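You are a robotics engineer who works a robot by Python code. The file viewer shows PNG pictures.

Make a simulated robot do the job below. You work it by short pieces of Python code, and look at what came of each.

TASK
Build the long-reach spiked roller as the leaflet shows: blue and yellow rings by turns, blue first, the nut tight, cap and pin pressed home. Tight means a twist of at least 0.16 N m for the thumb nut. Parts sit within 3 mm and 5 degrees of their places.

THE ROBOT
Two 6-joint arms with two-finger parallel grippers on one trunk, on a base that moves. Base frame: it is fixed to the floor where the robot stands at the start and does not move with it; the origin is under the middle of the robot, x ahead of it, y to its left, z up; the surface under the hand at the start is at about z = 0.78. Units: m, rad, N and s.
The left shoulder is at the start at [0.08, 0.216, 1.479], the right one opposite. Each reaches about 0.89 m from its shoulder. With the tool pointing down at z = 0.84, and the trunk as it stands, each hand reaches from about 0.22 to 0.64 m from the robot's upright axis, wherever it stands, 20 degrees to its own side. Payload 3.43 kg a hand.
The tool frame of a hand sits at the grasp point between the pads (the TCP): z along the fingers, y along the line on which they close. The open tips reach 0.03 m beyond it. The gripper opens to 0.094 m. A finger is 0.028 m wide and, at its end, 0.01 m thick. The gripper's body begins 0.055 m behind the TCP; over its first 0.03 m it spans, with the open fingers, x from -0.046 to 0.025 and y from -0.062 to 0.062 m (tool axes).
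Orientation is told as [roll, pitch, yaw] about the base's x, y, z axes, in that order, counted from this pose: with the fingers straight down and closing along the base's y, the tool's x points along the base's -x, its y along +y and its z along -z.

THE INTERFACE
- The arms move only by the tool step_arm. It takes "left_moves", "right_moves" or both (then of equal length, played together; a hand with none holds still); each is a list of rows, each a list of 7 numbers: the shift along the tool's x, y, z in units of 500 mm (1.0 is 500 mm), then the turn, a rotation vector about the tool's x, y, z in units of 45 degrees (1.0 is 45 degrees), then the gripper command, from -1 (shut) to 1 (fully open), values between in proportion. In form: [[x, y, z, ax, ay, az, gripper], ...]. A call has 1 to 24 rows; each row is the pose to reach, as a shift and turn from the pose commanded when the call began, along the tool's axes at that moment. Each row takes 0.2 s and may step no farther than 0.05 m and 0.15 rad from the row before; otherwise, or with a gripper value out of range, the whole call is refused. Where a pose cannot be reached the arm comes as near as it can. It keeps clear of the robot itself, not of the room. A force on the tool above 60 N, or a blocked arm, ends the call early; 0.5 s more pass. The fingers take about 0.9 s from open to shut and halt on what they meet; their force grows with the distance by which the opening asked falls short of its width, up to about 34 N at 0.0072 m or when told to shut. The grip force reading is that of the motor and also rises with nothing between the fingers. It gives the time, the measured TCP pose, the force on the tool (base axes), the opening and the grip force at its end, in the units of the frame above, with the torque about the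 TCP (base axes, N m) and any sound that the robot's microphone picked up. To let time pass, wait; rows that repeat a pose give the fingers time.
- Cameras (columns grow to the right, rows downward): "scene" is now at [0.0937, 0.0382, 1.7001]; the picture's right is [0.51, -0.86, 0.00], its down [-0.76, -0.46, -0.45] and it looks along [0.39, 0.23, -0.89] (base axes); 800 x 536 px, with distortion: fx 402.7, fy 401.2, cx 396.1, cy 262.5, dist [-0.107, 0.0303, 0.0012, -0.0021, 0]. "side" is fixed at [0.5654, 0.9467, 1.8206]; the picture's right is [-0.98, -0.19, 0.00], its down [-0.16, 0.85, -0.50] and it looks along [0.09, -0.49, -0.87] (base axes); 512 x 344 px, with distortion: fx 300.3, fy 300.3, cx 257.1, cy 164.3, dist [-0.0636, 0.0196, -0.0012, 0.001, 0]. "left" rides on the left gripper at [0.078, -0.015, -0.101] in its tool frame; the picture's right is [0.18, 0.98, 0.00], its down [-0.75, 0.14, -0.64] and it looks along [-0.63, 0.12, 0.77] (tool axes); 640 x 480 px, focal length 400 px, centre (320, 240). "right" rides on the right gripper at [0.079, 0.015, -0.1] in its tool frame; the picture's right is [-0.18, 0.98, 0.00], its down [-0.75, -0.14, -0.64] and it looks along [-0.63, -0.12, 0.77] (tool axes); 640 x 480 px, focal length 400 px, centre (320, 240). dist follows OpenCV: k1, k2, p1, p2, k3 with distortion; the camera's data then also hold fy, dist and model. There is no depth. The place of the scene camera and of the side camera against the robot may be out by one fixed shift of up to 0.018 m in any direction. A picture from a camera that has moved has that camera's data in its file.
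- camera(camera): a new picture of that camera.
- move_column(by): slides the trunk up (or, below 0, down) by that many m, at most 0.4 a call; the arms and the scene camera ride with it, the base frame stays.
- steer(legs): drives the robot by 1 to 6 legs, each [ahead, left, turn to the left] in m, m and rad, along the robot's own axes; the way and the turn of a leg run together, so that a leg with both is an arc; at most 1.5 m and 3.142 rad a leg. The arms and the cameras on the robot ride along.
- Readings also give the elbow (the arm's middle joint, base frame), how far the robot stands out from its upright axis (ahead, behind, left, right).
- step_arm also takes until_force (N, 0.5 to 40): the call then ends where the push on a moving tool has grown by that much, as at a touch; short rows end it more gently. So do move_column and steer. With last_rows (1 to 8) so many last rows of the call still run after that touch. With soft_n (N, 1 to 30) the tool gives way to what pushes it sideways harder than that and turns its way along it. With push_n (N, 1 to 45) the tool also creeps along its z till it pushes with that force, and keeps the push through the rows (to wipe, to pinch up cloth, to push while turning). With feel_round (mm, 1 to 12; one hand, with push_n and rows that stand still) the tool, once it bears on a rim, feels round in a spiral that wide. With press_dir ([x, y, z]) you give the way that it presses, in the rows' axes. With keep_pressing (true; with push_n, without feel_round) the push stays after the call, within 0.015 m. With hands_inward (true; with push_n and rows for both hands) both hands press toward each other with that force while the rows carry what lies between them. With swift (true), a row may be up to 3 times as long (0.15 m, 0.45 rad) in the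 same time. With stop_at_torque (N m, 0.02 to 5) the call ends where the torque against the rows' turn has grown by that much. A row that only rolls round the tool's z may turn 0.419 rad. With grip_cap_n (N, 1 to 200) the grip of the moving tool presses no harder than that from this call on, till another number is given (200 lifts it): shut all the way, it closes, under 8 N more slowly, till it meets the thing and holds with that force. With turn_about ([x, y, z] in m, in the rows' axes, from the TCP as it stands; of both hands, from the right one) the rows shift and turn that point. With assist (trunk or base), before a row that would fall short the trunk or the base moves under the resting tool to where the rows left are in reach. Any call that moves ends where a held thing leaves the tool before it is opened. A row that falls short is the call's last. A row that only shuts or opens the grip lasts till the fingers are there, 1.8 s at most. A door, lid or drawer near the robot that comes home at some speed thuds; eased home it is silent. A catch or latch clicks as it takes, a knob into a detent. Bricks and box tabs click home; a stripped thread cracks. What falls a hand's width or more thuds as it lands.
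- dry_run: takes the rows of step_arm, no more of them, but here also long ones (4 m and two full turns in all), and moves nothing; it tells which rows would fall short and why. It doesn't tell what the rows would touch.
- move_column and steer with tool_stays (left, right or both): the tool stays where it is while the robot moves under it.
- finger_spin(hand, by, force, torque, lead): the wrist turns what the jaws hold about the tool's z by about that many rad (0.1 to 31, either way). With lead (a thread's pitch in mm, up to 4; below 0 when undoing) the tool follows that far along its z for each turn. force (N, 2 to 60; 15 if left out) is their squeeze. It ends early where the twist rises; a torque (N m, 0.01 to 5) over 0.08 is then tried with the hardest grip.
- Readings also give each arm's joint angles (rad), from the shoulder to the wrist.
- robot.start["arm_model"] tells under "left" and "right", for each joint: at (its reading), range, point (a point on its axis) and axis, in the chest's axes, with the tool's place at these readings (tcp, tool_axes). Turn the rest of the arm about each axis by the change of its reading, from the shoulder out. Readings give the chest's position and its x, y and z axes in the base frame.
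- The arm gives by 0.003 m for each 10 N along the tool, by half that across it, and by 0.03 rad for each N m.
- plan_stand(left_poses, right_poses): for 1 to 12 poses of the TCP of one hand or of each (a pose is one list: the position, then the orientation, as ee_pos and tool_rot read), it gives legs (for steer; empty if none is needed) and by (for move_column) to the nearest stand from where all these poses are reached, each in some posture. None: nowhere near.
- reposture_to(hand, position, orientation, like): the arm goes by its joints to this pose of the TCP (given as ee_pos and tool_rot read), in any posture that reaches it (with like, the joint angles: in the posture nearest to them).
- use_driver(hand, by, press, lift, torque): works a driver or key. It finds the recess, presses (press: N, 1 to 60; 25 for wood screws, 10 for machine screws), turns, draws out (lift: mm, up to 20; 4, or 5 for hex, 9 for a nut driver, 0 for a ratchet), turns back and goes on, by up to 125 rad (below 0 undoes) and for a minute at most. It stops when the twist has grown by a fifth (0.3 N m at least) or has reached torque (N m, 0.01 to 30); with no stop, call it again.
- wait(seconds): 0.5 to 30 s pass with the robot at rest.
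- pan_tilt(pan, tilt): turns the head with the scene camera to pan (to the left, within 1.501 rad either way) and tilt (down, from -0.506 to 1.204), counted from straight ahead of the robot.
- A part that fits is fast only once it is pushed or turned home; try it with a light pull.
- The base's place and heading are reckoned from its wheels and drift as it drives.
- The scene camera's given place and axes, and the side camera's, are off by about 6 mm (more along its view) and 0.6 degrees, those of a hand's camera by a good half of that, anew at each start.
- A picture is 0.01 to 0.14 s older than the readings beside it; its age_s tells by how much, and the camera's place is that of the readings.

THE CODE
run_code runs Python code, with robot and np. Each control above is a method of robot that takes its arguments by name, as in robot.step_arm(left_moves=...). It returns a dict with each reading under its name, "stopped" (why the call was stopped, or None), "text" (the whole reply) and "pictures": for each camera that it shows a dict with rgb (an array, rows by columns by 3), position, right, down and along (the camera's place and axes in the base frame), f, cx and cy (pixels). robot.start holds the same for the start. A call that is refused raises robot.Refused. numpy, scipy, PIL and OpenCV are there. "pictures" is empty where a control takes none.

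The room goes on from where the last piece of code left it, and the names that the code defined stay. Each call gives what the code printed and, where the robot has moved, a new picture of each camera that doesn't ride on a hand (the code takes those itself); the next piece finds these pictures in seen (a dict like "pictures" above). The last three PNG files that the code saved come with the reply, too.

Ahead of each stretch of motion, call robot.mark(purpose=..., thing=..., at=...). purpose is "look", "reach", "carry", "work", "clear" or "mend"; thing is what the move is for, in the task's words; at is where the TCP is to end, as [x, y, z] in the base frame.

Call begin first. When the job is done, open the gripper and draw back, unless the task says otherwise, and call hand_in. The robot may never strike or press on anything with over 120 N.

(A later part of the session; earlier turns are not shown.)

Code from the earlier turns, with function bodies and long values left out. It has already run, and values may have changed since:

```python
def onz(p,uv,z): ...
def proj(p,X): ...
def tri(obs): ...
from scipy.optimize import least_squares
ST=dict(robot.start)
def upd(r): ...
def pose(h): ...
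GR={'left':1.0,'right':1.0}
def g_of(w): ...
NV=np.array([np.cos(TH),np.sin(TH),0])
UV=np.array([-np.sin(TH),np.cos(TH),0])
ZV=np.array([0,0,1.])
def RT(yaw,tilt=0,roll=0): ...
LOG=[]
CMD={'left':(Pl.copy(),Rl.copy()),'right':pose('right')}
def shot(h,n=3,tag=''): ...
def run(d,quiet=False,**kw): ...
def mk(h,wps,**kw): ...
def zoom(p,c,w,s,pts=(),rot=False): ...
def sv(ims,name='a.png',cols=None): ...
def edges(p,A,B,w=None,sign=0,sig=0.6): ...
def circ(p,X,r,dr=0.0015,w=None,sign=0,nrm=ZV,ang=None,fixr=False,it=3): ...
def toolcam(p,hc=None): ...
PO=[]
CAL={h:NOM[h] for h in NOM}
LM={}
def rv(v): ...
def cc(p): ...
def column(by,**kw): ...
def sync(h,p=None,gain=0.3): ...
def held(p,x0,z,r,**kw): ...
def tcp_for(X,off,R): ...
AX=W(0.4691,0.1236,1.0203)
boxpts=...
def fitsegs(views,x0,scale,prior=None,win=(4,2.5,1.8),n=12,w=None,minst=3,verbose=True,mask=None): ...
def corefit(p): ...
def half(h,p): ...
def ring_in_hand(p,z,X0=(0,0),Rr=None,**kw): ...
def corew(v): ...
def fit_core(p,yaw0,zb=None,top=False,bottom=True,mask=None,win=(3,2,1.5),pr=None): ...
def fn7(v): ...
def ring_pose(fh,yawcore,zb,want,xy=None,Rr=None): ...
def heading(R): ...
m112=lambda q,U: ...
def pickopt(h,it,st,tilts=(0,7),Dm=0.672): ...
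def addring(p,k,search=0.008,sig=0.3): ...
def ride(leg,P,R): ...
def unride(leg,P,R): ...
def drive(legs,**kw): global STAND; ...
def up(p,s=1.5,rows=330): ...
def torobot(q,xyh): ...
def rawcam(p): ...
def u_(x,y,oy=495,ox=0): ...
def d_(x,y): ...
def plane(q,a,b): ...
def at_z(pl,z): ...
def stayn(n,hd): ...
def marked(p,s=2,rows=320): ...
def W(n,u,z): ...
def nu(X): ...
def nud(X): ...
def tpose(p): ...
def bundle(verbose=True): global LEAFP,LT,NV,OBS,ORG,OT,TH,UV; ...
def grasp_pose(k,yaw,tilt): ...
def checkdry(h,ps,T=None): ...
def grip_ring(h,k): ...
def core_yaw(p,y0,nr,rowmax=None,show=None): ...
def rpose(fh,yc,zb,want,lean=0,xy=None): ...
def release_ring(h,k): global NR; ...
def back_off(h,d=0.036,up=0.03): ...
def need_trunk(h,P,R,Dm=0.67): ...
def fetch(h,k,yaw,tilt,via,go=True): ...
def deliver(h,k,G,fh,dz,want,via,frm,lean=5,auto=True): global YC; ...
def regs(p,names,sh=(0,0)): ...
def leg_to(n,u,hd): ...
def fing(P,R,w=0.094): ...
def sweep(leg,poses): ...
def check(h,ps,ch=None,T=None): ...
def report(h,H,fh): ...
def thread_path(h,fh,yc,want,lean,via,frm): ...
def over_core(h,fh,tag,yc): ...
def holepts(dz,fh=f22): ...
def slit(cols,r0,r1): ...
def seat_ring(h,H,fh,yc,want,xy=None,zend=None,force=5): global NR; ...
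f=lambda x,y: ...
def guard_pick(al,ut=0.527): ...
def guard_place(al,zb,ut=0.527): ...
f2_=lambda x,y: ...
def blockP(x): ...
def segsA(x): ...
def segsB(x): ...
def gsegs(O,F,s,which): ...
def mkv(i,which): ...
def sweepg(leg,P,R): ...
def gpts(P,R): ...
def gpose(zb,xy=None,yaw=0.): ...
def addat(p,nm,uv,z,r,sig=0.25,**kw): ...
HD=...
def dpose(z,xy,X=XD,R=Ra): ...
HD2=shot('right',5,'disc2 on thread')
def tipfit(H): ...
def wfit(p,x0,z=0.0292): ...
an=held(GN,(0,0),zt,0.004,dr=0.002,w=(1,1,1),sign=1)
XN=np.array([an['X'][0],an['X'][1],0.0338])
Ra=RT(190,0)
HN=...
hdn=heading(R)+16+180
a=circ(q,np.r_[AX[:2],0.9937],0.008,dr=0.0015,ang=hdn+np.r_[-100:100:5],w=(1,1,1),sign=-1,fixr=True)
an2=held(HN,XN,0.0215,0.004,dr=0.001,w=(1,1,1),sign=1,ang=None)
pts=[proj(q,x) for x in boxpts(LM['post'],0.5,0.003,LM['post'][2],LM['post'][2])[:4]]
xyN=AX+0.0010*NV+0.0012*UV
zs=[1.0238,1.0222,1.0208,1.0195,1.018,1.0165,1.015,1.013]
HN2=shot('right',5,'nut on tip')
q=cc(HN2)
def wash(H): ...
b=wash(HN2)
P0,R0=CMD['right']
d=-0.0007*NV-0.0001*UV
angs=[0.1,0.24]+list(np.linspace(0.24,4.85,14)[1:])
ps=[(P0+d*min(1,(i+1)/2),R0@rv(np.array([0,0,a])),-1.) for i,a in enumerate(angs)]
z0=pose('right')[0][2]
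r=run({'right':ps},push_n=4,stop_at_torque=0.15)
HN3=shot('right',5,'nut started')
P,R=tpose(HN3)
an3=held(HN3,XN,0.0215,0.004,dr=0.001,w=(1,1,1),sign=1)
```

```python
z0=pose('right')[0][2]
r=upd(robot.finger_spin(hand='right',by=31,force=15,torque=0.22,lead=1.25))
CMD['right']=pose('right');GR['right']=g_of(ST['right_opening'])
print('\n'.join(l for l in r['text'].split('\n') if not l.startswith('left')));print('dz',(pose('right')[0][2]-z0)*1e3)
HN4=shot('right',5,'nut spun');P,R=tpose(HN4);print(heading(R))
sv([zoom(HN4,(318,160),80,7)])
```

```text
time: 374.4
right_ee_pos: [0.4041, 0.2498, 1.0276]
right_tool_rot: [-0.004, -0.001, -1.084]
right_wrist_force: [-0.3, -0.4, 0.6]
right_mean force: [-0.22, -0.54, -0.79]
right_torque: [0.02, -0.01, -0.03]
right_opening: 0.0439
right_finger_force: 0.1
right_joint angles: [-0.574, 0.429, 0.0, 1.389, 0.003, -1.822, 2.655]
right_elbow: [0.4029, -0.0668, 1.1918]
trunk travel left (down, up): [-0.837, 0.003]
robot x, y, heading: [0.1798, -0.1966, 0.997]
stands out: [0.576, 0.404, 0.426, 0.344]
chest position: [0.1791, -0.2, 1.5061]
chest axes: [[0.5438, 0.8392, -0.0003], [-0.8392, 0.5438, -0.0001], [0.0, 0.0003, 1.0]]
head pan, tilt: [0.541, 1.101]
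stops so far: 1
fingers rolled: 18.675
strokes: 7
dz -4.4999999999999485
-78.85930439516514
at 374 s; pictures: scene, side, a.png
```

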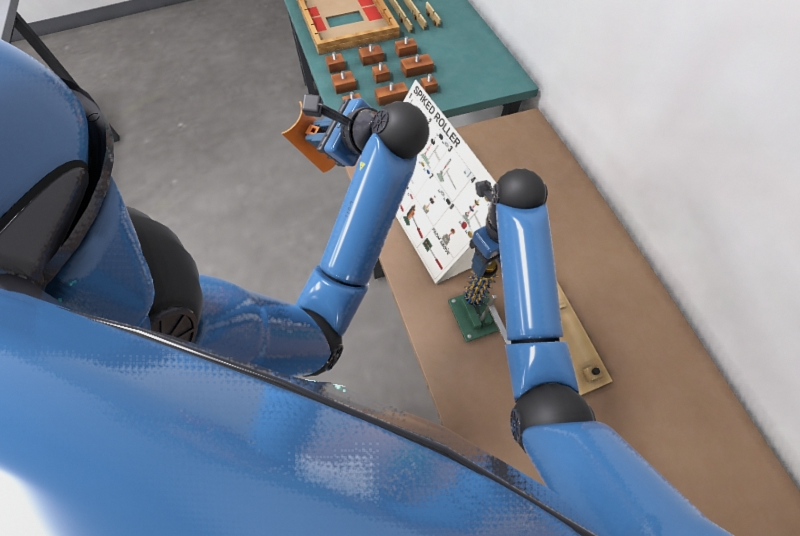

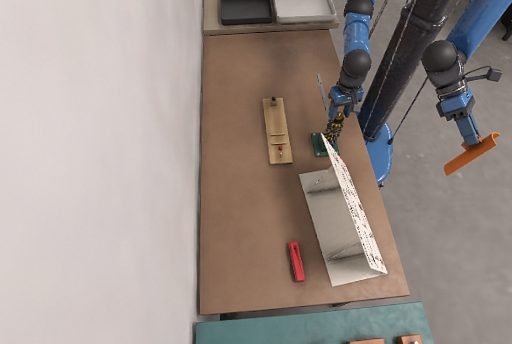

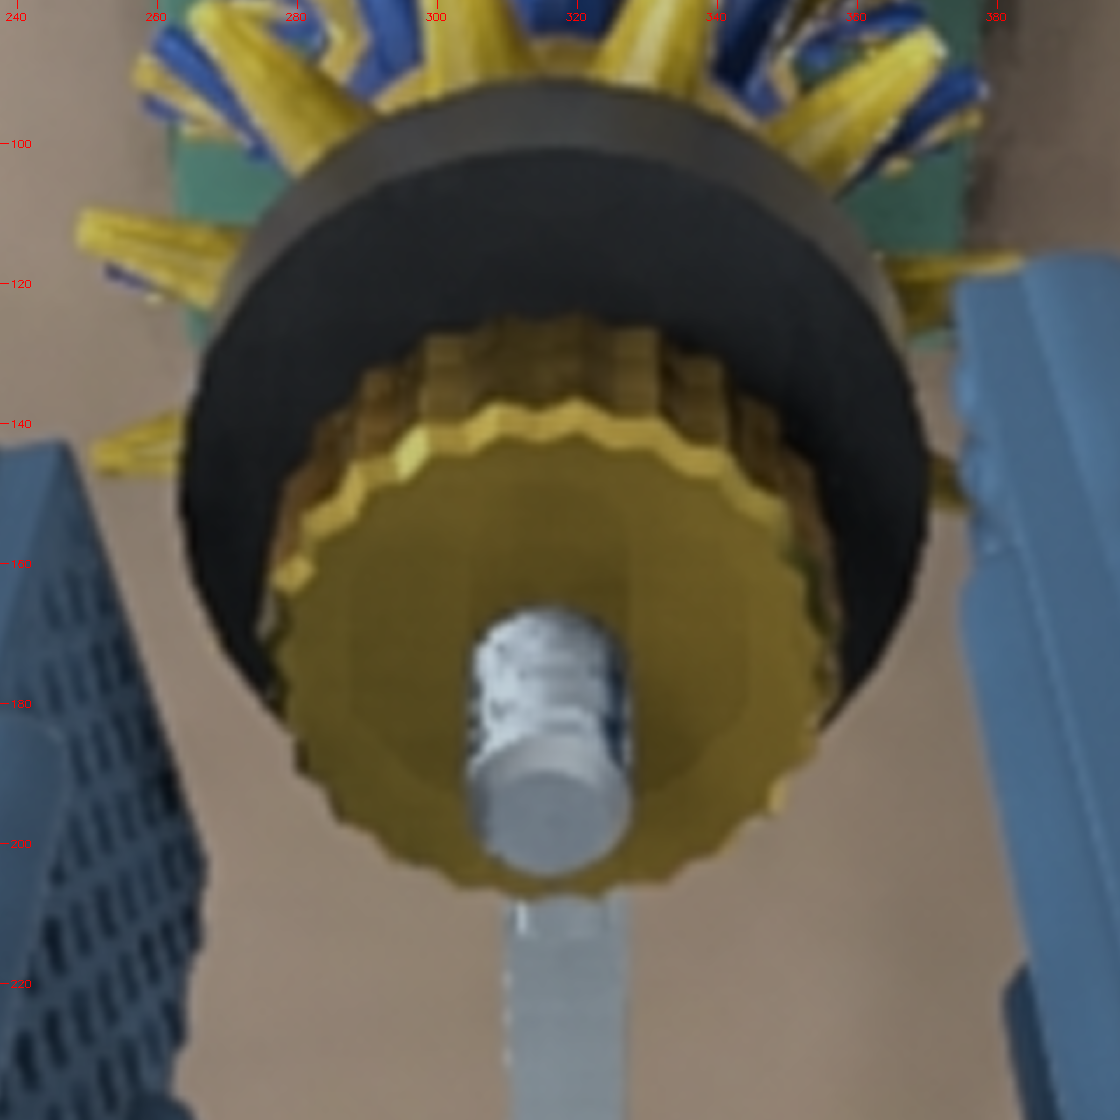

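```python
print(r['stopped'],[k for k in r if not k.startswith(('left','right'))])
def nutz(H):
    q=cc(H);ct=tipfit(H);hd0=heading(tpose(H)[1])+16+180
    b=circ(q,np.r_[ct['X'][:2],0.992],0.0208,dr=0.002,ang=hd0+np.r_[-70:70:4],fixr=True)
    out=[]
    for z in (1.005,1.008):
        a=circ(q,np.r_[ct['X'][:2],z],0.0141,dr=0.0012,ang=hd0-16+180+np.r_[-60:-15:2,15:60:2],fixr=True);out.append((a['X']-ct['X'])@(-tpose(H)[1][:,0]))
    return ct,b,1.005+0.003*out[0]/(out[0]-out[1])
for H_ in (HN3,HN4):
    ct,b,zt=nutz(H_);print(nud(ct['X']-AX)*1e3,ct['res'],nud(b['X']-ct['X'])[:2]*1e3,'nut top',zt)
z0=pose('right')[0][2]
r=upd(robot.finger_spin(hand='right',by=15,force=15,torque=0.22,lead=1.25))
CMD['right']=pose('right');GR['right']=g_of(ST['right_opening'])
print(r['stopped']);print('\n'.join(l for l in r['text'].split('\n') if not l.startswith('left')));print('dz',(pose('right')[0][2]-z0)*1e3)
HN5=shot('right',5,'nut spun 2');P,R=tpose(HN5);print(heading(R))
ct,b,zt=nutz(HN5);print(nud(ct['X']-AX)*1e3,ct['res'],nud(b['X']-ct['X'])[:2]*1e3,'nut top',zt)
sv([zoom(HN5,(318,160),80,7)])
```

```text
None ['stopped', 'text', 'time', 'trunk travel left (down, up)', 'robot x, y, heading', 'stands out', 'chest position', 'chest axes', 'head pan, tilt', 'stops so far', 'fingers rolled', 'strokes', 'pictures']
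[0.9767 1.1603 0.    ] 0.07340793749891154 [-0.0043  0.6278] nut top 1.0059846380279396
[0.1356 0.4922 0.    ] 0.06489812503662337 [0.1889 0.6134] nut top 1.0070915596006547
the twist at the wrist rose to the torque asked for
time: 407.5
right_ee_pos: [0.4034, 0.2505, 1.0256]
right_tool_rot: [-0.007, 0.005, 0.593]
right_wrist_force: [-0.2, -0.5, -0.2]
right_mean force: [-0.05, -0.12, 0.43]
right_torque: [0.02, 0.03, 0.0]
right_opening: 0.0432
right_finger_force: 0.1
right_joint angles: [-0.574, 0.433, 0.0, 1.377, 0.002, -1.817, 0.977]
right_elbow: [0.4036, -0.0666, 1.193]
trunk travel left (down, up): [-0.837, 0.003]
robot x, y, heading: [0.1798, -0.1966, 0.997]
stands out: [0.556, 0.404, 0.426, 0.344]
chest position: [0.1791, -0.2, 1.5061]
chest axes: [[0.5438, 0.8392, -0.0003], [-0.8392, 0.5438, -0.0001], [0.0001, 0.0003, 1.0]]
head pan, tilt: [0.541, 1.101]
stops so far: 1
fingers rolled: 5.445
strokes: 4
stopped: the twist at the wrist rose to the torque asked for
dz -2.0000000000000018
17.25470714130179
[-0.1183  0.4397  0.    ] 0.09447343556308724 [-0.3864  0.4308] nut top 1.006049380766903
at 408 s; pictures: scene, side, a.png
```

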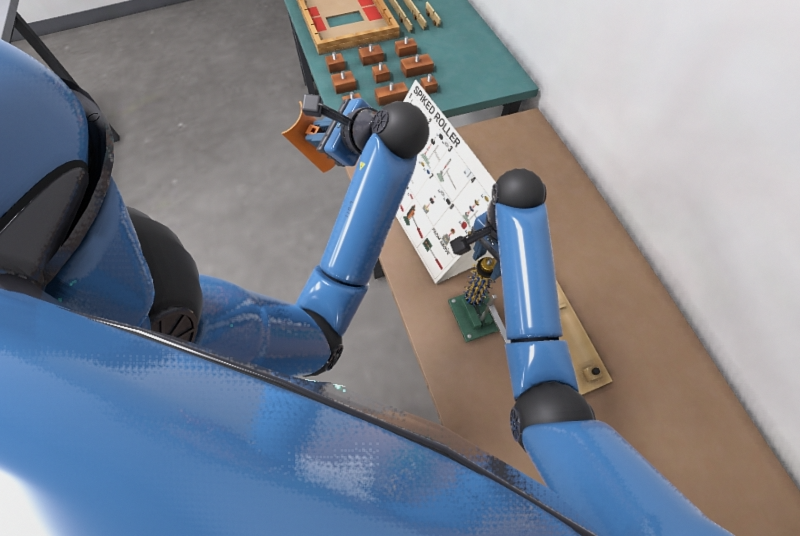

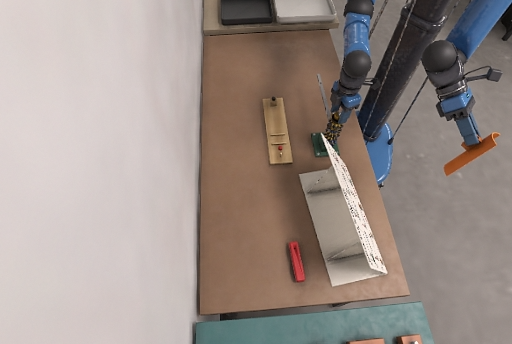

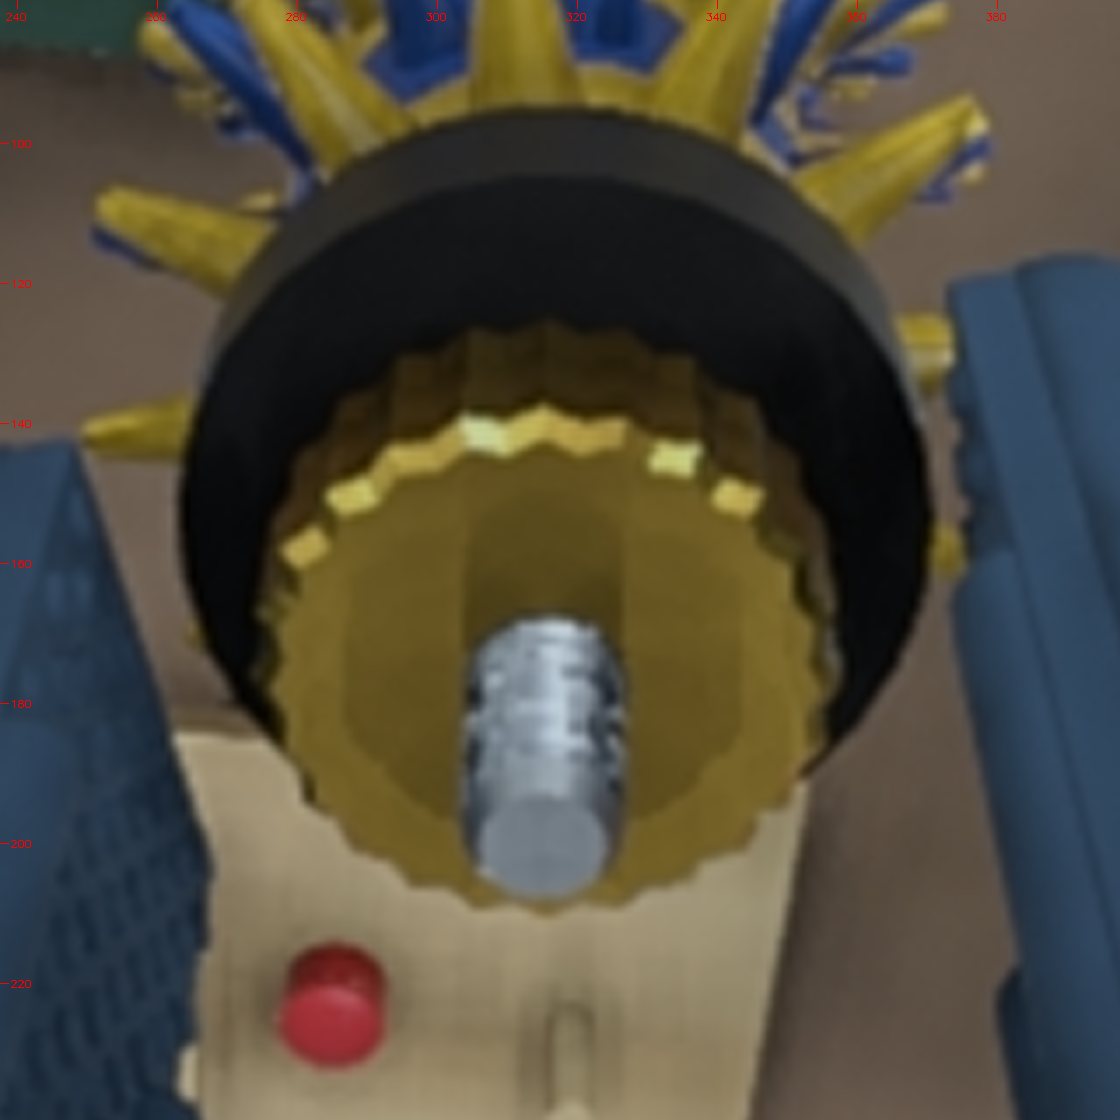

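```python
PO.append((HN5,'tip',ct['uv'],0.25))
Xc=W(0.655,0.1055,0.803);obs=[]
for p in [LOG[1],LOG[2],LOG[34],LOG[66],LOG[69],LOG[70],LOG[73],HN5,HD,HD2]:
    a=circ(cc(p),Xc,0.008,dr=0.002,w=(1,-1,0),sign=-1,ang=None)
    a=circ(cc(p),a['X'],0.008,dr=0.0012)
    print(p['tag'],nu(a['X']),round(a['r']*1e3,2),round(a['res'],2))
    if a['res']<0.15: obs.append((cc(p),a['uv']))
Xc,e=tri(obs);print(nu(Xc),np.round(e,4))
LM['cap']=Xc
Rc=RT(90,0);Pc=np.r_[Xc[:2],0.8228];dz=need_trunk('right',Pc,Rc,0.667);print(dz)
sync('right',HN5,gain=1.0);P0,R0=CMD['right']
ps=mk('right',[(P0+ZV*0.04,RT(20,0),None),(W(0.53,0.115,1.06),RT(45,1),g_of(0.036)),(W(0.635,0.105,0.98),RT(80,0),g_of(0.03)),(Pc-ZV*dz,Rc,None)],blend=0.015)
print([nu(p[0]).round(3).tolist() for p in ps[:4]])
if checkdry('right',ps):
    robot.mark(purpose='reach',thing='cap',at=Pc.tolist())
    r=run({'right':ps});C0c=shot('right',4,'pre cap')
    sv([zoom(C0c,(318,110),90,6,[proj(cc(C0c),Xc+0.008*(np.cos(t)*NV+np.sin(t)*UV)) for t in np.linspace(0,6.28,16)])]);print(nu(tpose(C0c)[0]))
```

```text
stop1 [0.6554 0.1072 0.803 ] 7.69 0.03
stop1b [0.6554 0.1071 0.803 ] 7.65 0.03
M first [0.6558 0.1069 0.803 ] 7.64 0.02
Y2 over core [0.6542 0.1055 0.803 ] 8.37 0.1
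Y2 down [0.6542 0.1064 0.803 ] 8.55 0.09
Y2 released [0.6539 0.104  0.803 ] 8.79 0.09
B4 released [0.6534 0.1066 0.803 ] 8.0 0.11
nut spun 2 [0.654  0.1091 0.803 ] 7.86 0.02
disc2 over tip [0.6542 0.109  0.803 ] 7.73 0.03
disc2 on thread [0.6538 0.1093 0.803 ] 7.71 0.04
[0.6542 0.107  0.8034] [0.001  0.0011 0.0015 0.0015 0.0006 0.003  0.0009 0.0021 0.0019 0.0023]
-0.12832380222494755
[[0.469, 0.125, 1.049], [0.478, 0.123, 1.065], [0.494, 0.121, 1.064], [0.51, 0.118, 1.062]]
rows 13 leaflet clearance 0.059 at 8 max dq 0.15 q_end [-0.25  0.71  0.    0.66  0.   -1.37 -0.62]
t 410.9 stopped: None
  right [0.5853, 0.288, 0.9522] [  0.    0.2 106.7] F [-0.1, -0.1, 0.5] T [0.0, -0.04, 0.05] open 0.0301 ff 0.0
  >> ["right joints allow a turn about the tool's z of: [3.491, -2.269]", 'stops so far: 1']
[0.6536 0.1066 0.9523]
at 411 s; pictures: scene, side, a.png
```

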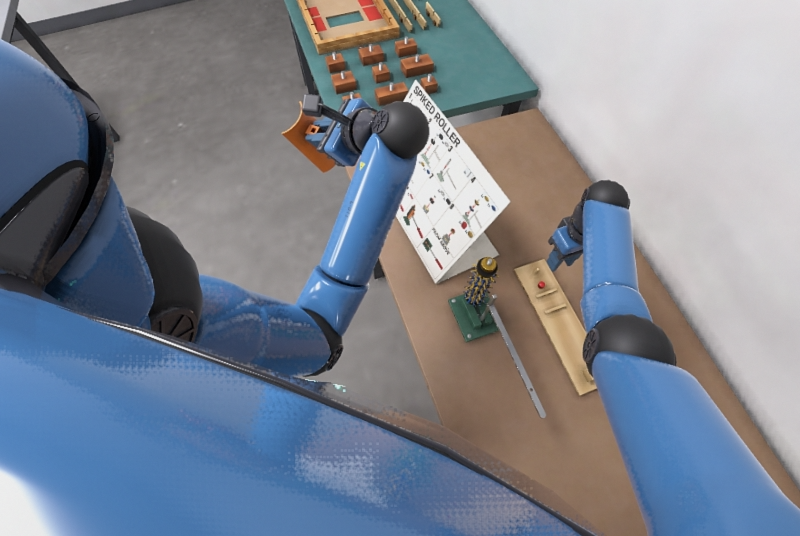

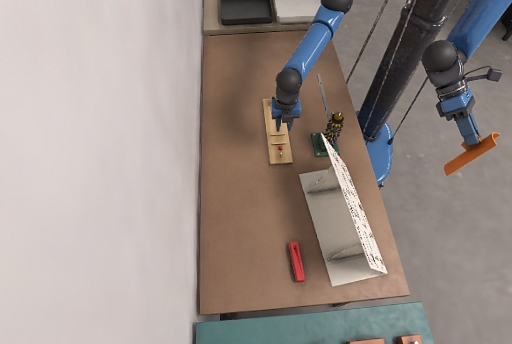

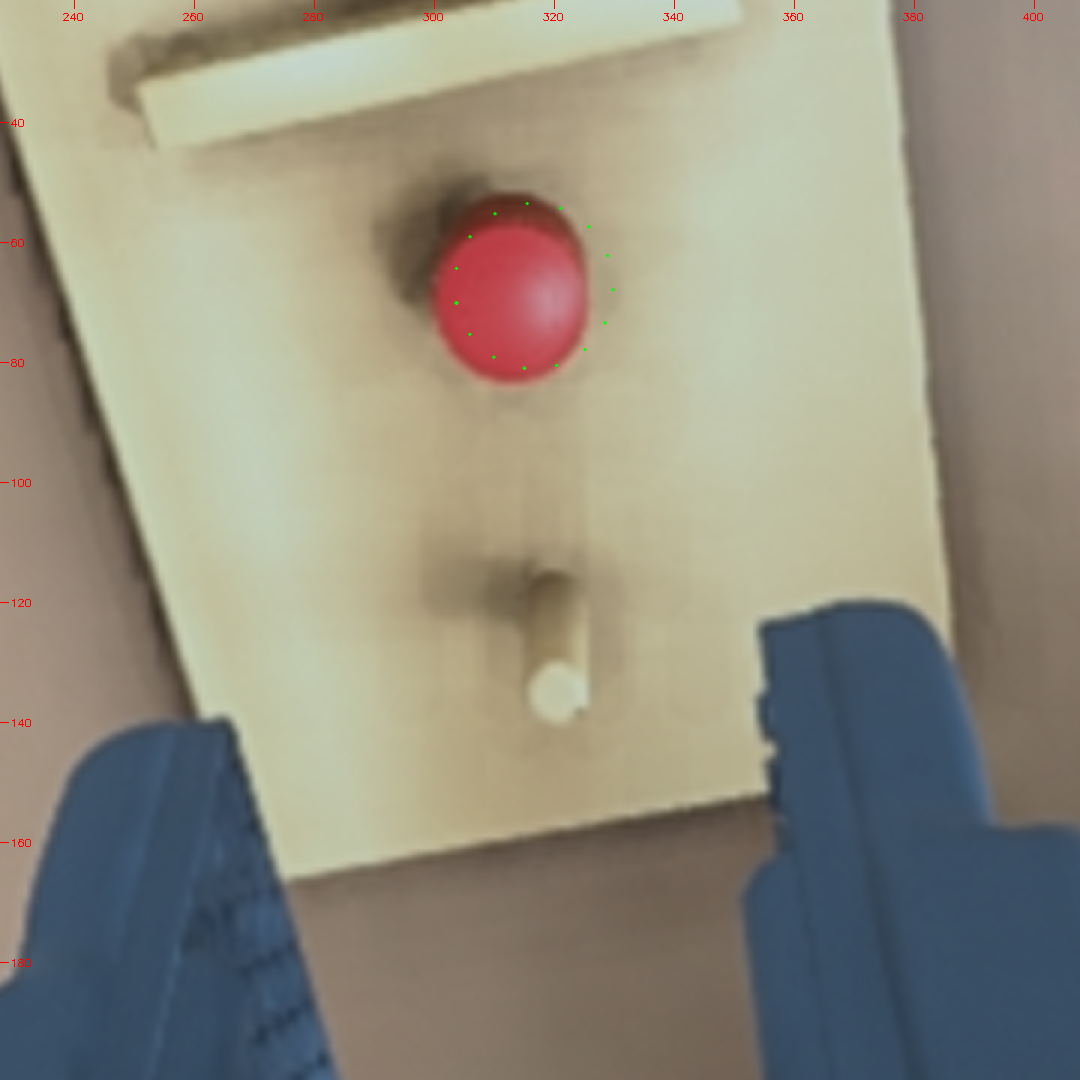

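```python
a=circ(cc(C0c),onz(cc(C0c),np.array([313.,70.]),0.803),0.0077,dr=0.0012);print(nu(a['X']),a['r'],a['res'])
sync('right',C0c,gain=0.5)
Pc=np.r_[a['X'][:2],0.8228]
# shift sideways first only as far as the open jaws need; the rest goes with the last descent
r=column(float(0.836-tpose(C0c)[0][2]))
C1c=shot('right',4,'above cap');P,R=tpose(C1c)
a=held(C1c,R.T@(a['X']-P),P[2]-0.803,0.0077,dr=0.0012);print(nu(P),a['X']*1e3,a['r'],a['res'])
sync('right',C1c,gain=0.5);Xc=P+R@a['X'];Pc=np.r_[Xc[:2],0.8228]
r=run({'right':[(Pc+ZV*0.006,Rc,g_of(0.029)),(Pc,Rc,g_of(0.027)),(Pc,Rc,-1.)]},grip_cap_n=30)
GC=shot('right',5,'grip cap');P,R=tpose(GC);print(nu(P),np.degrees(nud(R[:,2])[:2]))
sv([zoom(C1c,(318,165),50,9,a['E']),zoom(GC,(318,175),50,9)])
```

```text
[0.6568 0.1085 0.803 ] 0.007733364420913578 0.037217774072995355
column None [0.1802, -0.2004, 1.3887] [-0.721, 0.119]
[0.6542 0.1053 0.8359] [-1.8158 -2.5971 32.9444] 0.007745584357054288 0.031100507698765458
t 414.0 stopped: None
  right [0.5865, 0.2889, 0.8225] [  0.   -0.3 106.5] F [0.2, -0.4, 0.4] T [0.04, 0.02, 0.0] open 0.0153 ff 18.3
  >> ["right joints allow a turn about the tool's z of: [3.491, -2.269]", 'stops so far: 1']
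[0.656  0.1076 0.8227] [-0.0265  0.2966]
at 414 s; pictures: scene, side, a.png
```

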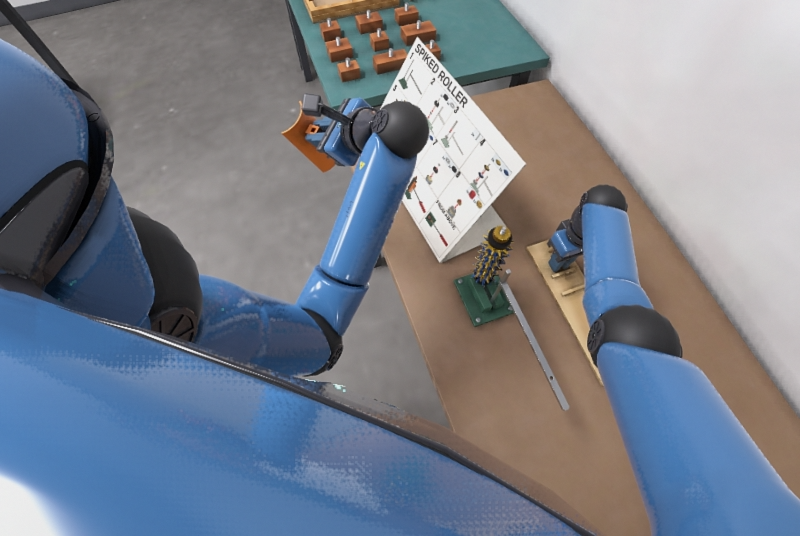

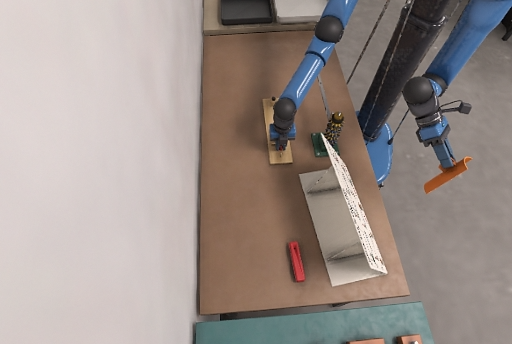

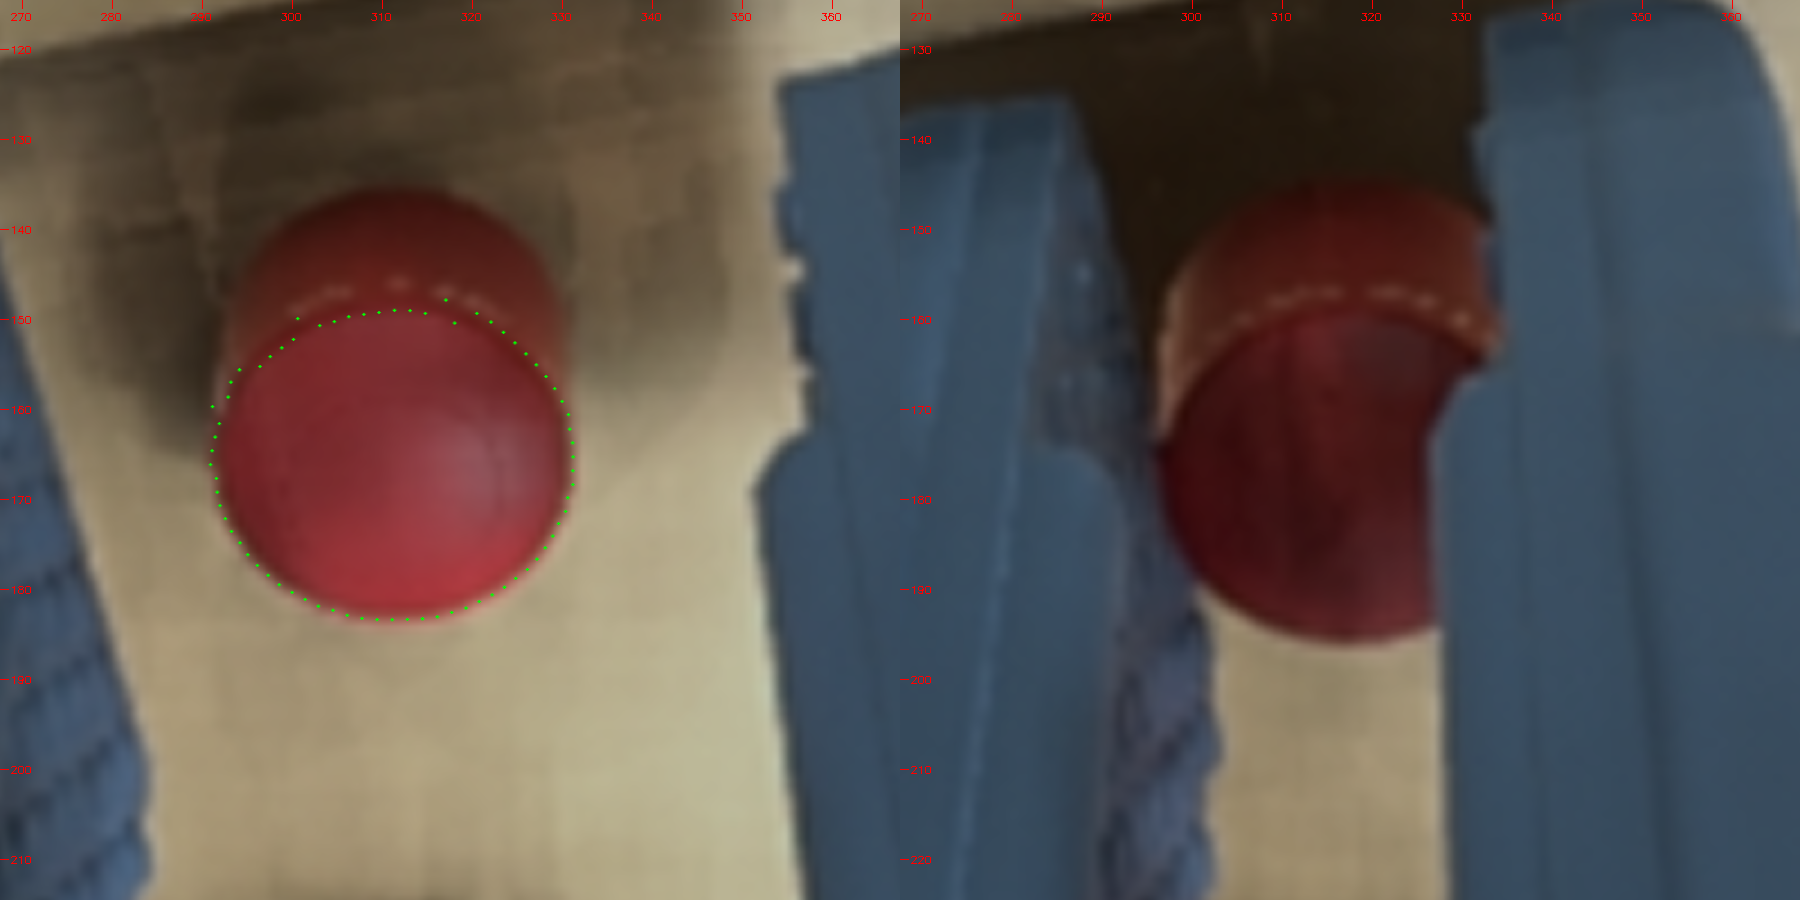

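```python
qt=toolcam(GC,CAL['right']);P,R=tpose(GC);zb=P[2]-0.7878
def arcpts(p,c0,th,ra,rb,w=None,sign=0):
    th=np.radians(th);return edges(p,c0+np.c_[np.cos(th)*ra[0],np.sin(th)*ra[1]],c0+np.c_[np.cos(th)*rb[0],np.sin(th)*rb[1]],w,sign)[0]
Eb=arcpts(GC,np.array([317.,162.]),np.r_[205:310:4],(16,14),(24,21),(1,-1,0),-1)
Et=arcpts(GC,np.array([317.5,177.5]),np.r_[65:180:4],(18,15.5),(25,22),(0,1,1),1)
def fitc(qt,E,z,r):
    Q=np.array([onz(qt,e,z) for e in E]);f_=least_squares(lambda v:(np.linalg.norm(Q[:,:2]-v[:2],axis=1)-r)*1e3,[0,0],loss='cauchy',f_scale=0.1,x_scale=1e-3);return f_.x*1e3,np.median(abs(f_.fun)).round(2)
print('bottom',zb,fitc(qt,Eb,zb,0.008))
for zt in (0.0187,0.0197,0.0207): print('top',zt,fitc(qt,Et,zt,0.0078))
sv([zoom(GC,(318,170),40,11,list(Eb)+list(Et))])
```

```text
bottom 0.034901071367524183 (array([-1.9866, -0.1823]), np.float64(0.06))
top 0.0187 (array([1.2244, 0.7294]), np.float64(0.03))
top 0.0197 (array([0.5758, 0.5598]), np.float64(0.03))
top 0.0207 (array([-0.0729,  0.3896]), np.float64(0.03))
at 414 s; pictures: a.png
```

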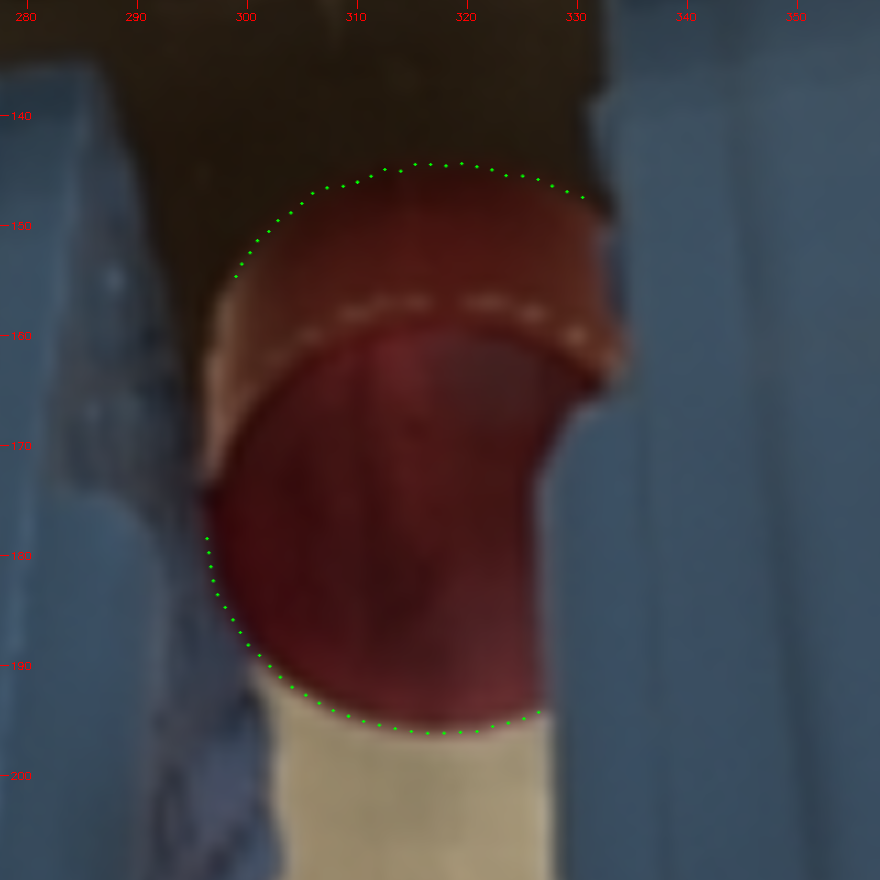

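```python
def cylsegs(q,X0,ax,h,r,which='tbs',rt=None,step=12,skip=None):
    # outline of a cylinder: X0 middle of its bottom, ax its up axis
    rt=r if rt is None else rt
    d=q['position']-X0;a=d-ax*(d@ax);a/=np.linalg.norm(a);b=np.cross(ax,a);p=lambda t,z,r:X0+ax*z+r*(a*np.cos(np.radians(t))+b*np.sin(np.radians(t)));S=[]
    ok=lambda t:skip is None or not skip(t)
    if 't' in which: S+=[(p(t,h,rt),p(t+4,h,rt)) for t in np.arange(100,260,step) if ok(t)]
    if 'b' in which: S+=[(p(t,0,r),p(t+4,0,r)) for t in np.arange(-72,72,step) if ok(t)]
    if 'n' in which: S+=[(p(t,h,rt),p(t+4,h,rt)) for t in np.arange(-60,60,step) if ok(t)]
    return S
for p in (C1c,C0c,HN5,LOG[69],LOG[73],LOG[2]):
    q=cc(p);X=onz(q,circ(q,W(0.6555,0.1075,0.802),0.008,dr=0.002,w=(1,-1,0),sign=-1)['uv'],0.801)
    x,E=fitsegs([(q,lambda x:cylsegs(q,W(x[0],x[1],0.7878),ZV,x[2],x[3]))],np.r_[nu(X)[:2],0.0125,0.008],[1e-3]*4,n=3,w=(1,-1,0),win=(3,2,1.5),minst=1.5)
```

```text
fit [0.6572 0.1091 0.0116 0.0078] sd [0.0001 0.0001 0.0004 0.0001] med res px 0.04 n 82
fit [0.657  0.1097 0.0118 0.0076] sd [0.0001 0.0003 0.0015 0.0002] med res px 0.07 n 82
fit [0.6575 0.1097 0.0106 0.0074] sd [0.0004 0.0001 0.0009 0.0003] med res px 0.06 n 82
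fit [0.6569 0.1084 0.0109 0.0078] sd [0.0003 0.0001 0.0006 0.0002] med res px 0.04 n 82
fit [0.6568 0.109  0.0111 0.0078] sd [0.0003 0.0001 0.0006 0.0002] med res px 0.04 n 82
fit [0.6571 0.1109 0.0097 0.0078] sd [0.0002 0.0003 0.0008 0.0002] med res px 0.03 n 82
at 414 s; pictures: none, as the robot has not moved
```

```python
XC=np.array([-0.0018,-0.0002,0.0349])
half('right',GC)
robot.mark(purpose='carry',thing='cap',at=np.r_[AX[:2],1.046].tolist())
column(float(ST['trunk travel left (down, up)'][1]-0.003))
Ra=RT(90,0);Ph=tcp_for(AX+ZV*0.005,XC,Ra)
ps=mk('right',[(W(0.585,0.11,1.035),Ra,None),(Ph+ZV*0.007+NV*0.04,Ra,None),(Ph+ZV*0.003,Ra,None),(Ph,Ra,None)],blend=0.02)
print([nu(p[0]).round(3).tolist() for p in ps[-5:]])
if checkdry('right',ps):
    r=run({'right':ps});HC_=shot('right',5,'cap over tip');q=cc(HC_);P,R=tpose(HC_)
    print('pred',nud(P+R@XC-AX)*1e3,np.degrees(nud(R[:,2])[:2]))
    b=wash(HC_);print('disc',nud(b['X']-AX)*1e3,b['res'],'cap - disc',nud(P+R@XC-b['X'])[:2]*1e3)
    pts=[proj(q,np.r_[AX[:2],1.006]+0.004*(np.cos(t)*NV+np.sin(t)*UV)) for t in np.linspace(0,6.28,16)]
    sv([zoom(HC_,(318,140),65,8,list(b['E'])+pts)])
```

```text
column None [0.1796, -0.2001, 1.5046] [-0.837, 0.003]
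[[0.575, 0.112, 1.039], [0.542, 0.117, 1.053], [0.509, 0.121, 1.065], [0.481, 0.122, 1.065], [0.469, 0.122, 1.061]]
rows 8 leaflet clearance 0.07 at 1 max dq 0.22 q_end [-0.57  0.44  0.    1.48 -0.   -1.92 -0.29]
t 417.9 stopped: None
  right [0.4025, 0.2491, 1.0594] [  0.   -0.3 106.5] F [-0.7, 0.8, 0.3] T [-0.02, 0.03, 0.02] open 0.0148 ff 29.3
  >> ["right joints allow a turn about the tool's z of: [3.142, -2.618]", 'stops so far: 1']
pred [-1.7061  1.671   3.6771] [-0.0388  0.2447]
disc [ -0.8299   0.5978 -28.8419] 0.031713433613479905 cap - disc [-0.8762  1.0732]
at 418 s; pictures: scene, side, a.png
```

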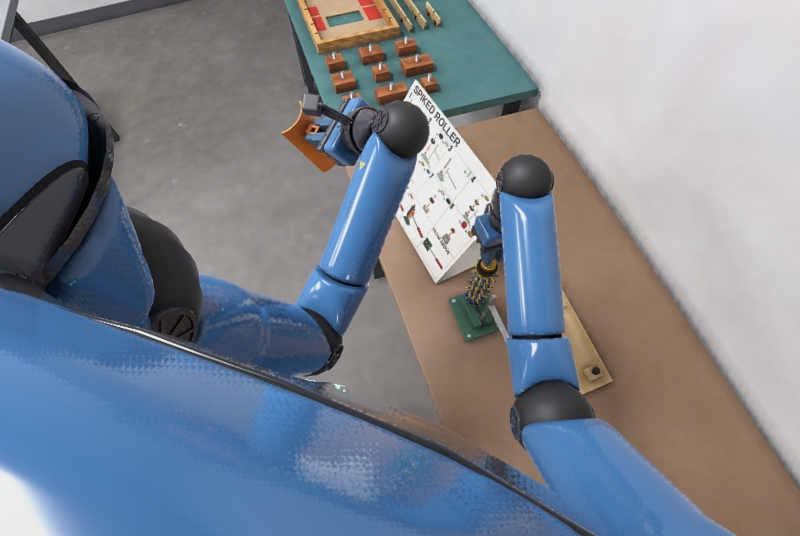

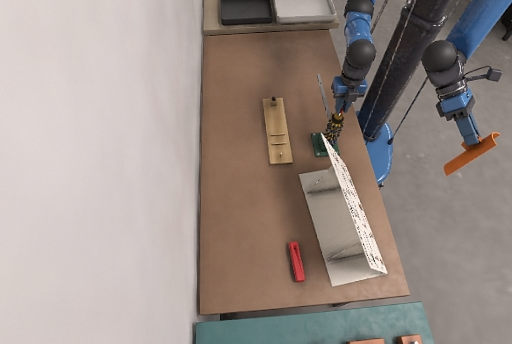

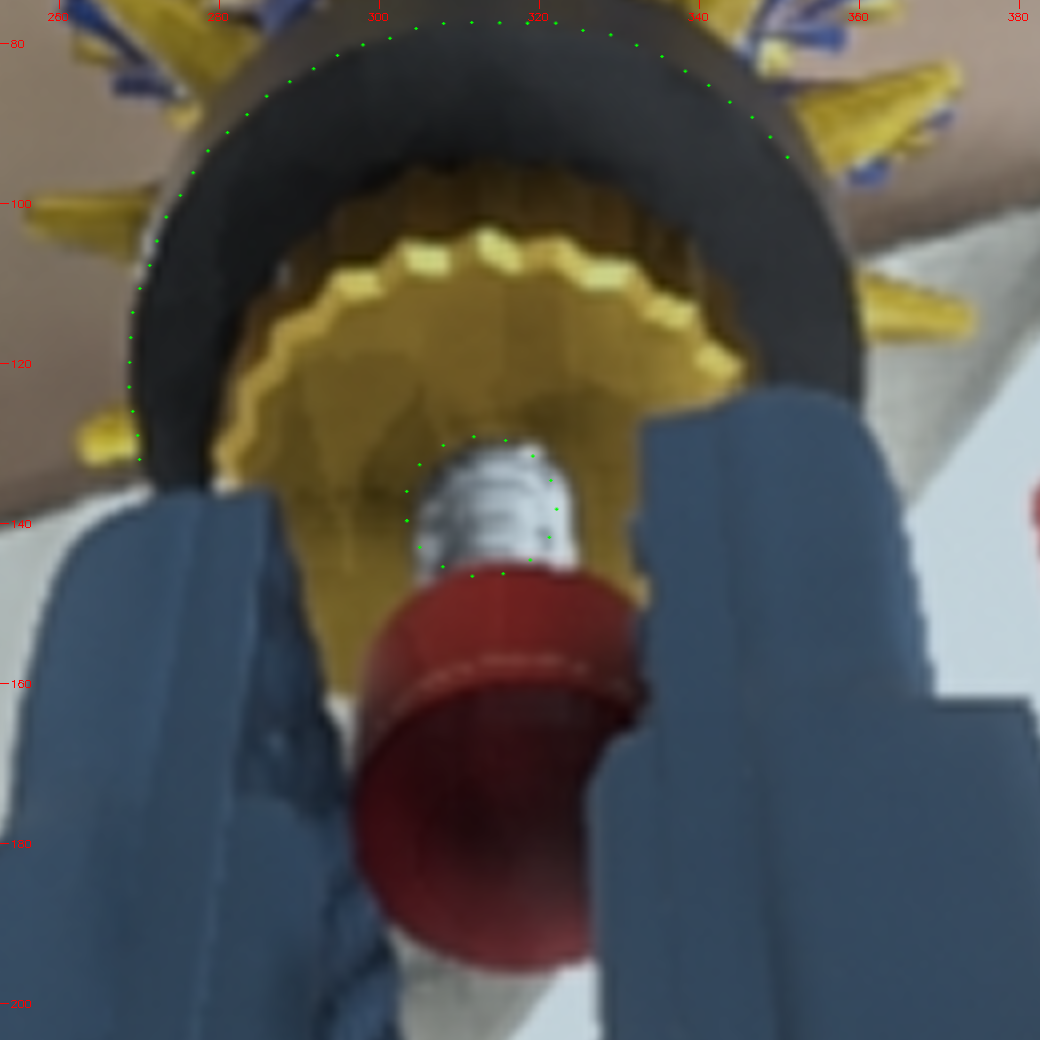

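```python
sync('right',HC_,gain=0.5)
xyC=AX-0.00075*NV+0.00015*UV
zs=[1.0238,1.0222,1.0208,1.0195,1.018,1.0165,1.015,1.013,1.011,1.009]
r=run({'right':[(*dpose(z,xyC,XC,Ra),-1.) for z in zs]},until_force=4)
HC2=shot('right',5,'cap on tip');q=cc(HC2);P,R=tpose(HC2)
b=wash(HC2);print('pred',nud(P+R@XC-AX)*1e3,'cap - tip',nud(P+R@XC-b['X'])[:2]*1e3+[0,0.55],b['res'],np.degrees(nud(R[:,2])[:2]))
qt=toolcam(HC2,CAL['right']);Et2=arcpts(HC2,np.array([317.5,177.5]),np.r_[65:180:4],(18,15.5),(25,22));print(fitc(qt,Et2,0.0233,0.0078),fitc(qt,Et,0.0233,0.0078))
sv([zoom(HC2,(318,150),65,8,list(b['E'])+list(Et2))])
```

```text
t 420.7 stopped: stopped in row 10 (right hand): the force on the tool changed by as much as was asked; the commanded pose now lies on the row's line, as far along as the tool got
  right [0.4041, 0.2479, 1.0472] [  0.   -0.3 106.5] F [1.1, 1.8, 1.6] T [0.06, 0.01, 0.04] open 0.0148 ff 29.0
  >> ["right joints allow a turn about the tool's z of: [3.316, -2.618]", 'stops so far: 1', "stopped in row 10 (right hand): the force on the tool changed by as much as was asked; the commanded pose now lies on the row's line, as far along as the tool got"]
pred [-0.721  -0.7884 -8.4014] cap - tip [ 0.0464 -0.2574] 0.03045241964330994 [-0.0861  0.2632]
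(array([-1.7088, -0.0633]), np.float64(0.07)) (array([-1.7635, -0.0527]), np.float64(0.03))
at 421 s; pictures: scene, side, a.png
```

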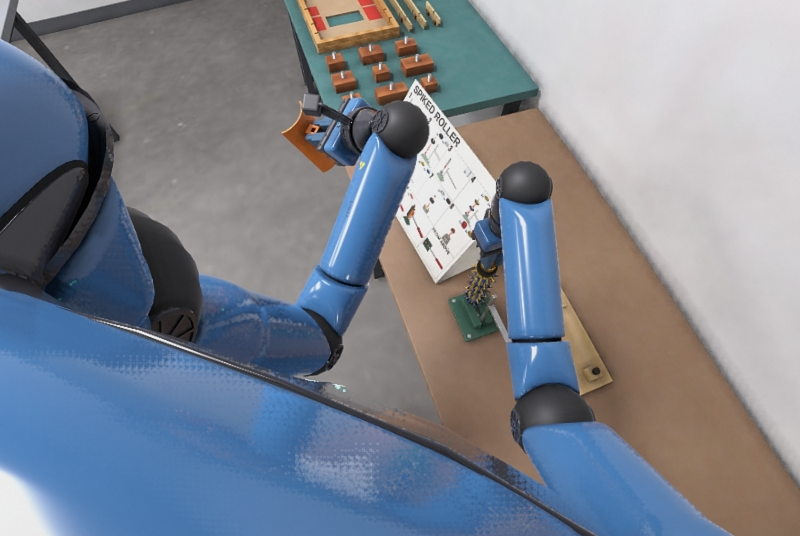

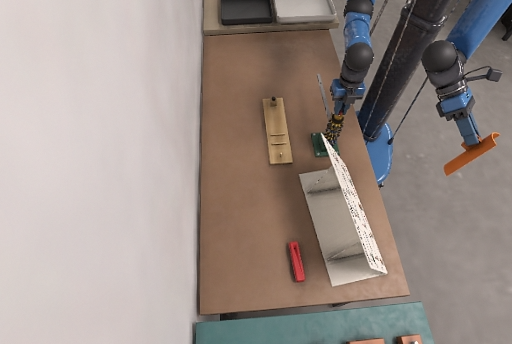

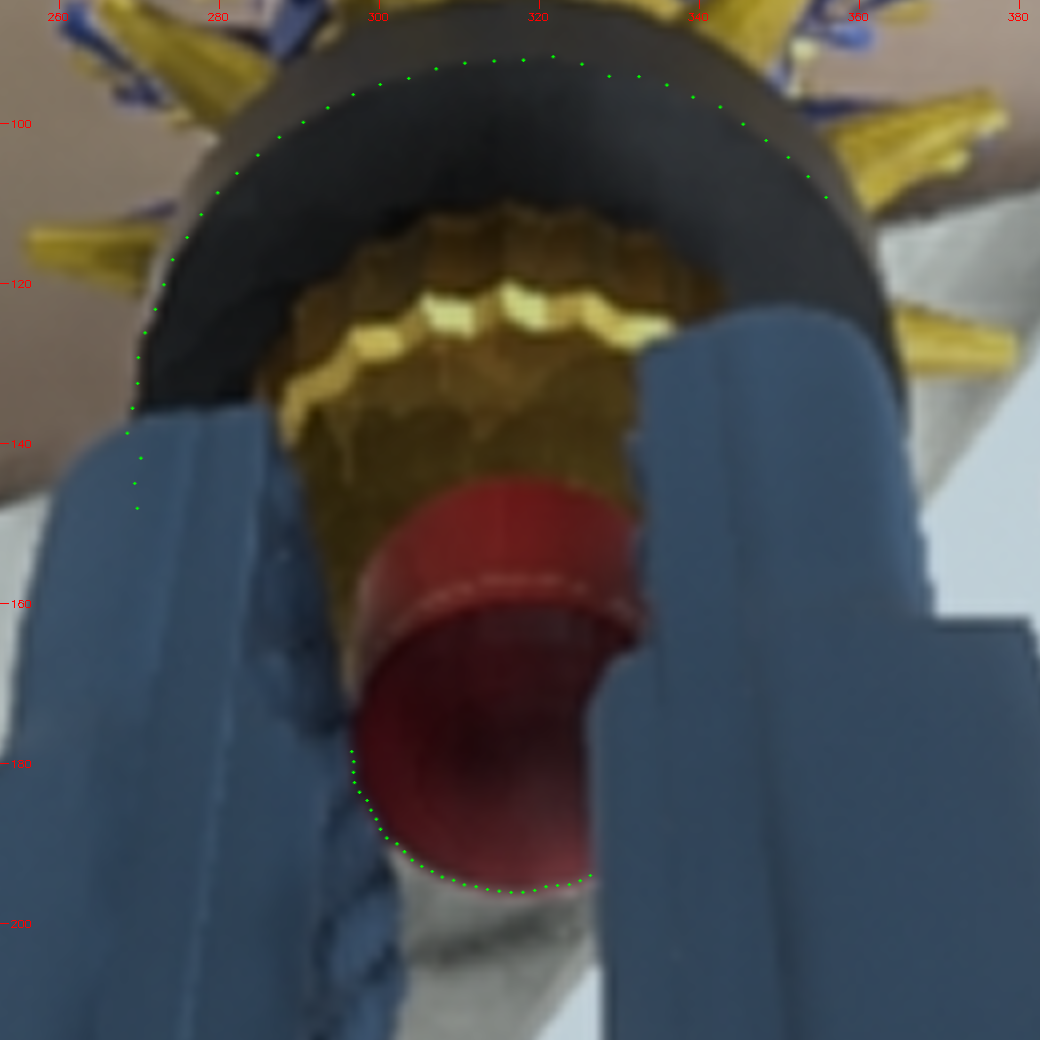

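```python
robot.mark(purpose='work',thing='cap',at=(CMD['right'][0]-ZV*0.002).tolist())
P0,R0=CMD['right'];zc0=pose('right')[0][2]
r=run({'right':[(P0,R0,-1.)]*7},push_n=25)
print(r['text'][-300:]);print('dz',(pose('right')[0][2]-zc0)*1e3)
HC3=shot('right',5,'cap pressed');P,R=tpose(HC3);b=wash(HC3);print('pred',nud(P+R@XC-AX)*1e3,'cap - tip',nud(P+R@XC-b['X'])[:2]*1e3+[0,0.55],b['res'])
Et3=arcpts(HC3,np.array([317.5,177.5]),np.r_[65:180:4],(18,15.5),(25,22));print(fitc(qt,Et3,0.0233,0.0078))
sv([zoom(HC2,(318,150),65,6),zoom(HC3,(318,150),65,6,list(b['E'])+list(Et3))])
```

```text
t 422.2 stopped: None
  right [0.4035, 0.2487, 1.0445] [ -0.2  -0.6 106.7] F [1.4, -0.1, 23.0] T [-0.01, 0.02, 0.03] open 0.0148 ff 29.2
  >> ["right joints allow a turn about the tool's z of: [3.316, -2.618]", 'heard: snap', 'stops so far: 1']
wn, up): [-0.836, 0.004]
robot x, y, heading: [0.1799, -0.1967, 0.995]
stands out: [0.551, 0.404, 0.426, 0.344]
chest position: [0.1788, -0.204, 1.5044]
chest axes: [[0.544, 0.8391, 0.0019], [-0.8391, 0.544, 0.0005], [-0.0006, -0.0018, 1.0]]
head pan, tilt: [0.541, 1.101]
heard: snap
stops so far: 1
dz -2.6999999999999247
pred [  0.0856   0.0674 -11.235 ] cap - tip [0.2587 0.5611] 0.0403454853033853
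(array([-2.5035, -0.2855]), np.float64(0.12))
at 422 s; pictures: scene, side, a.png
```

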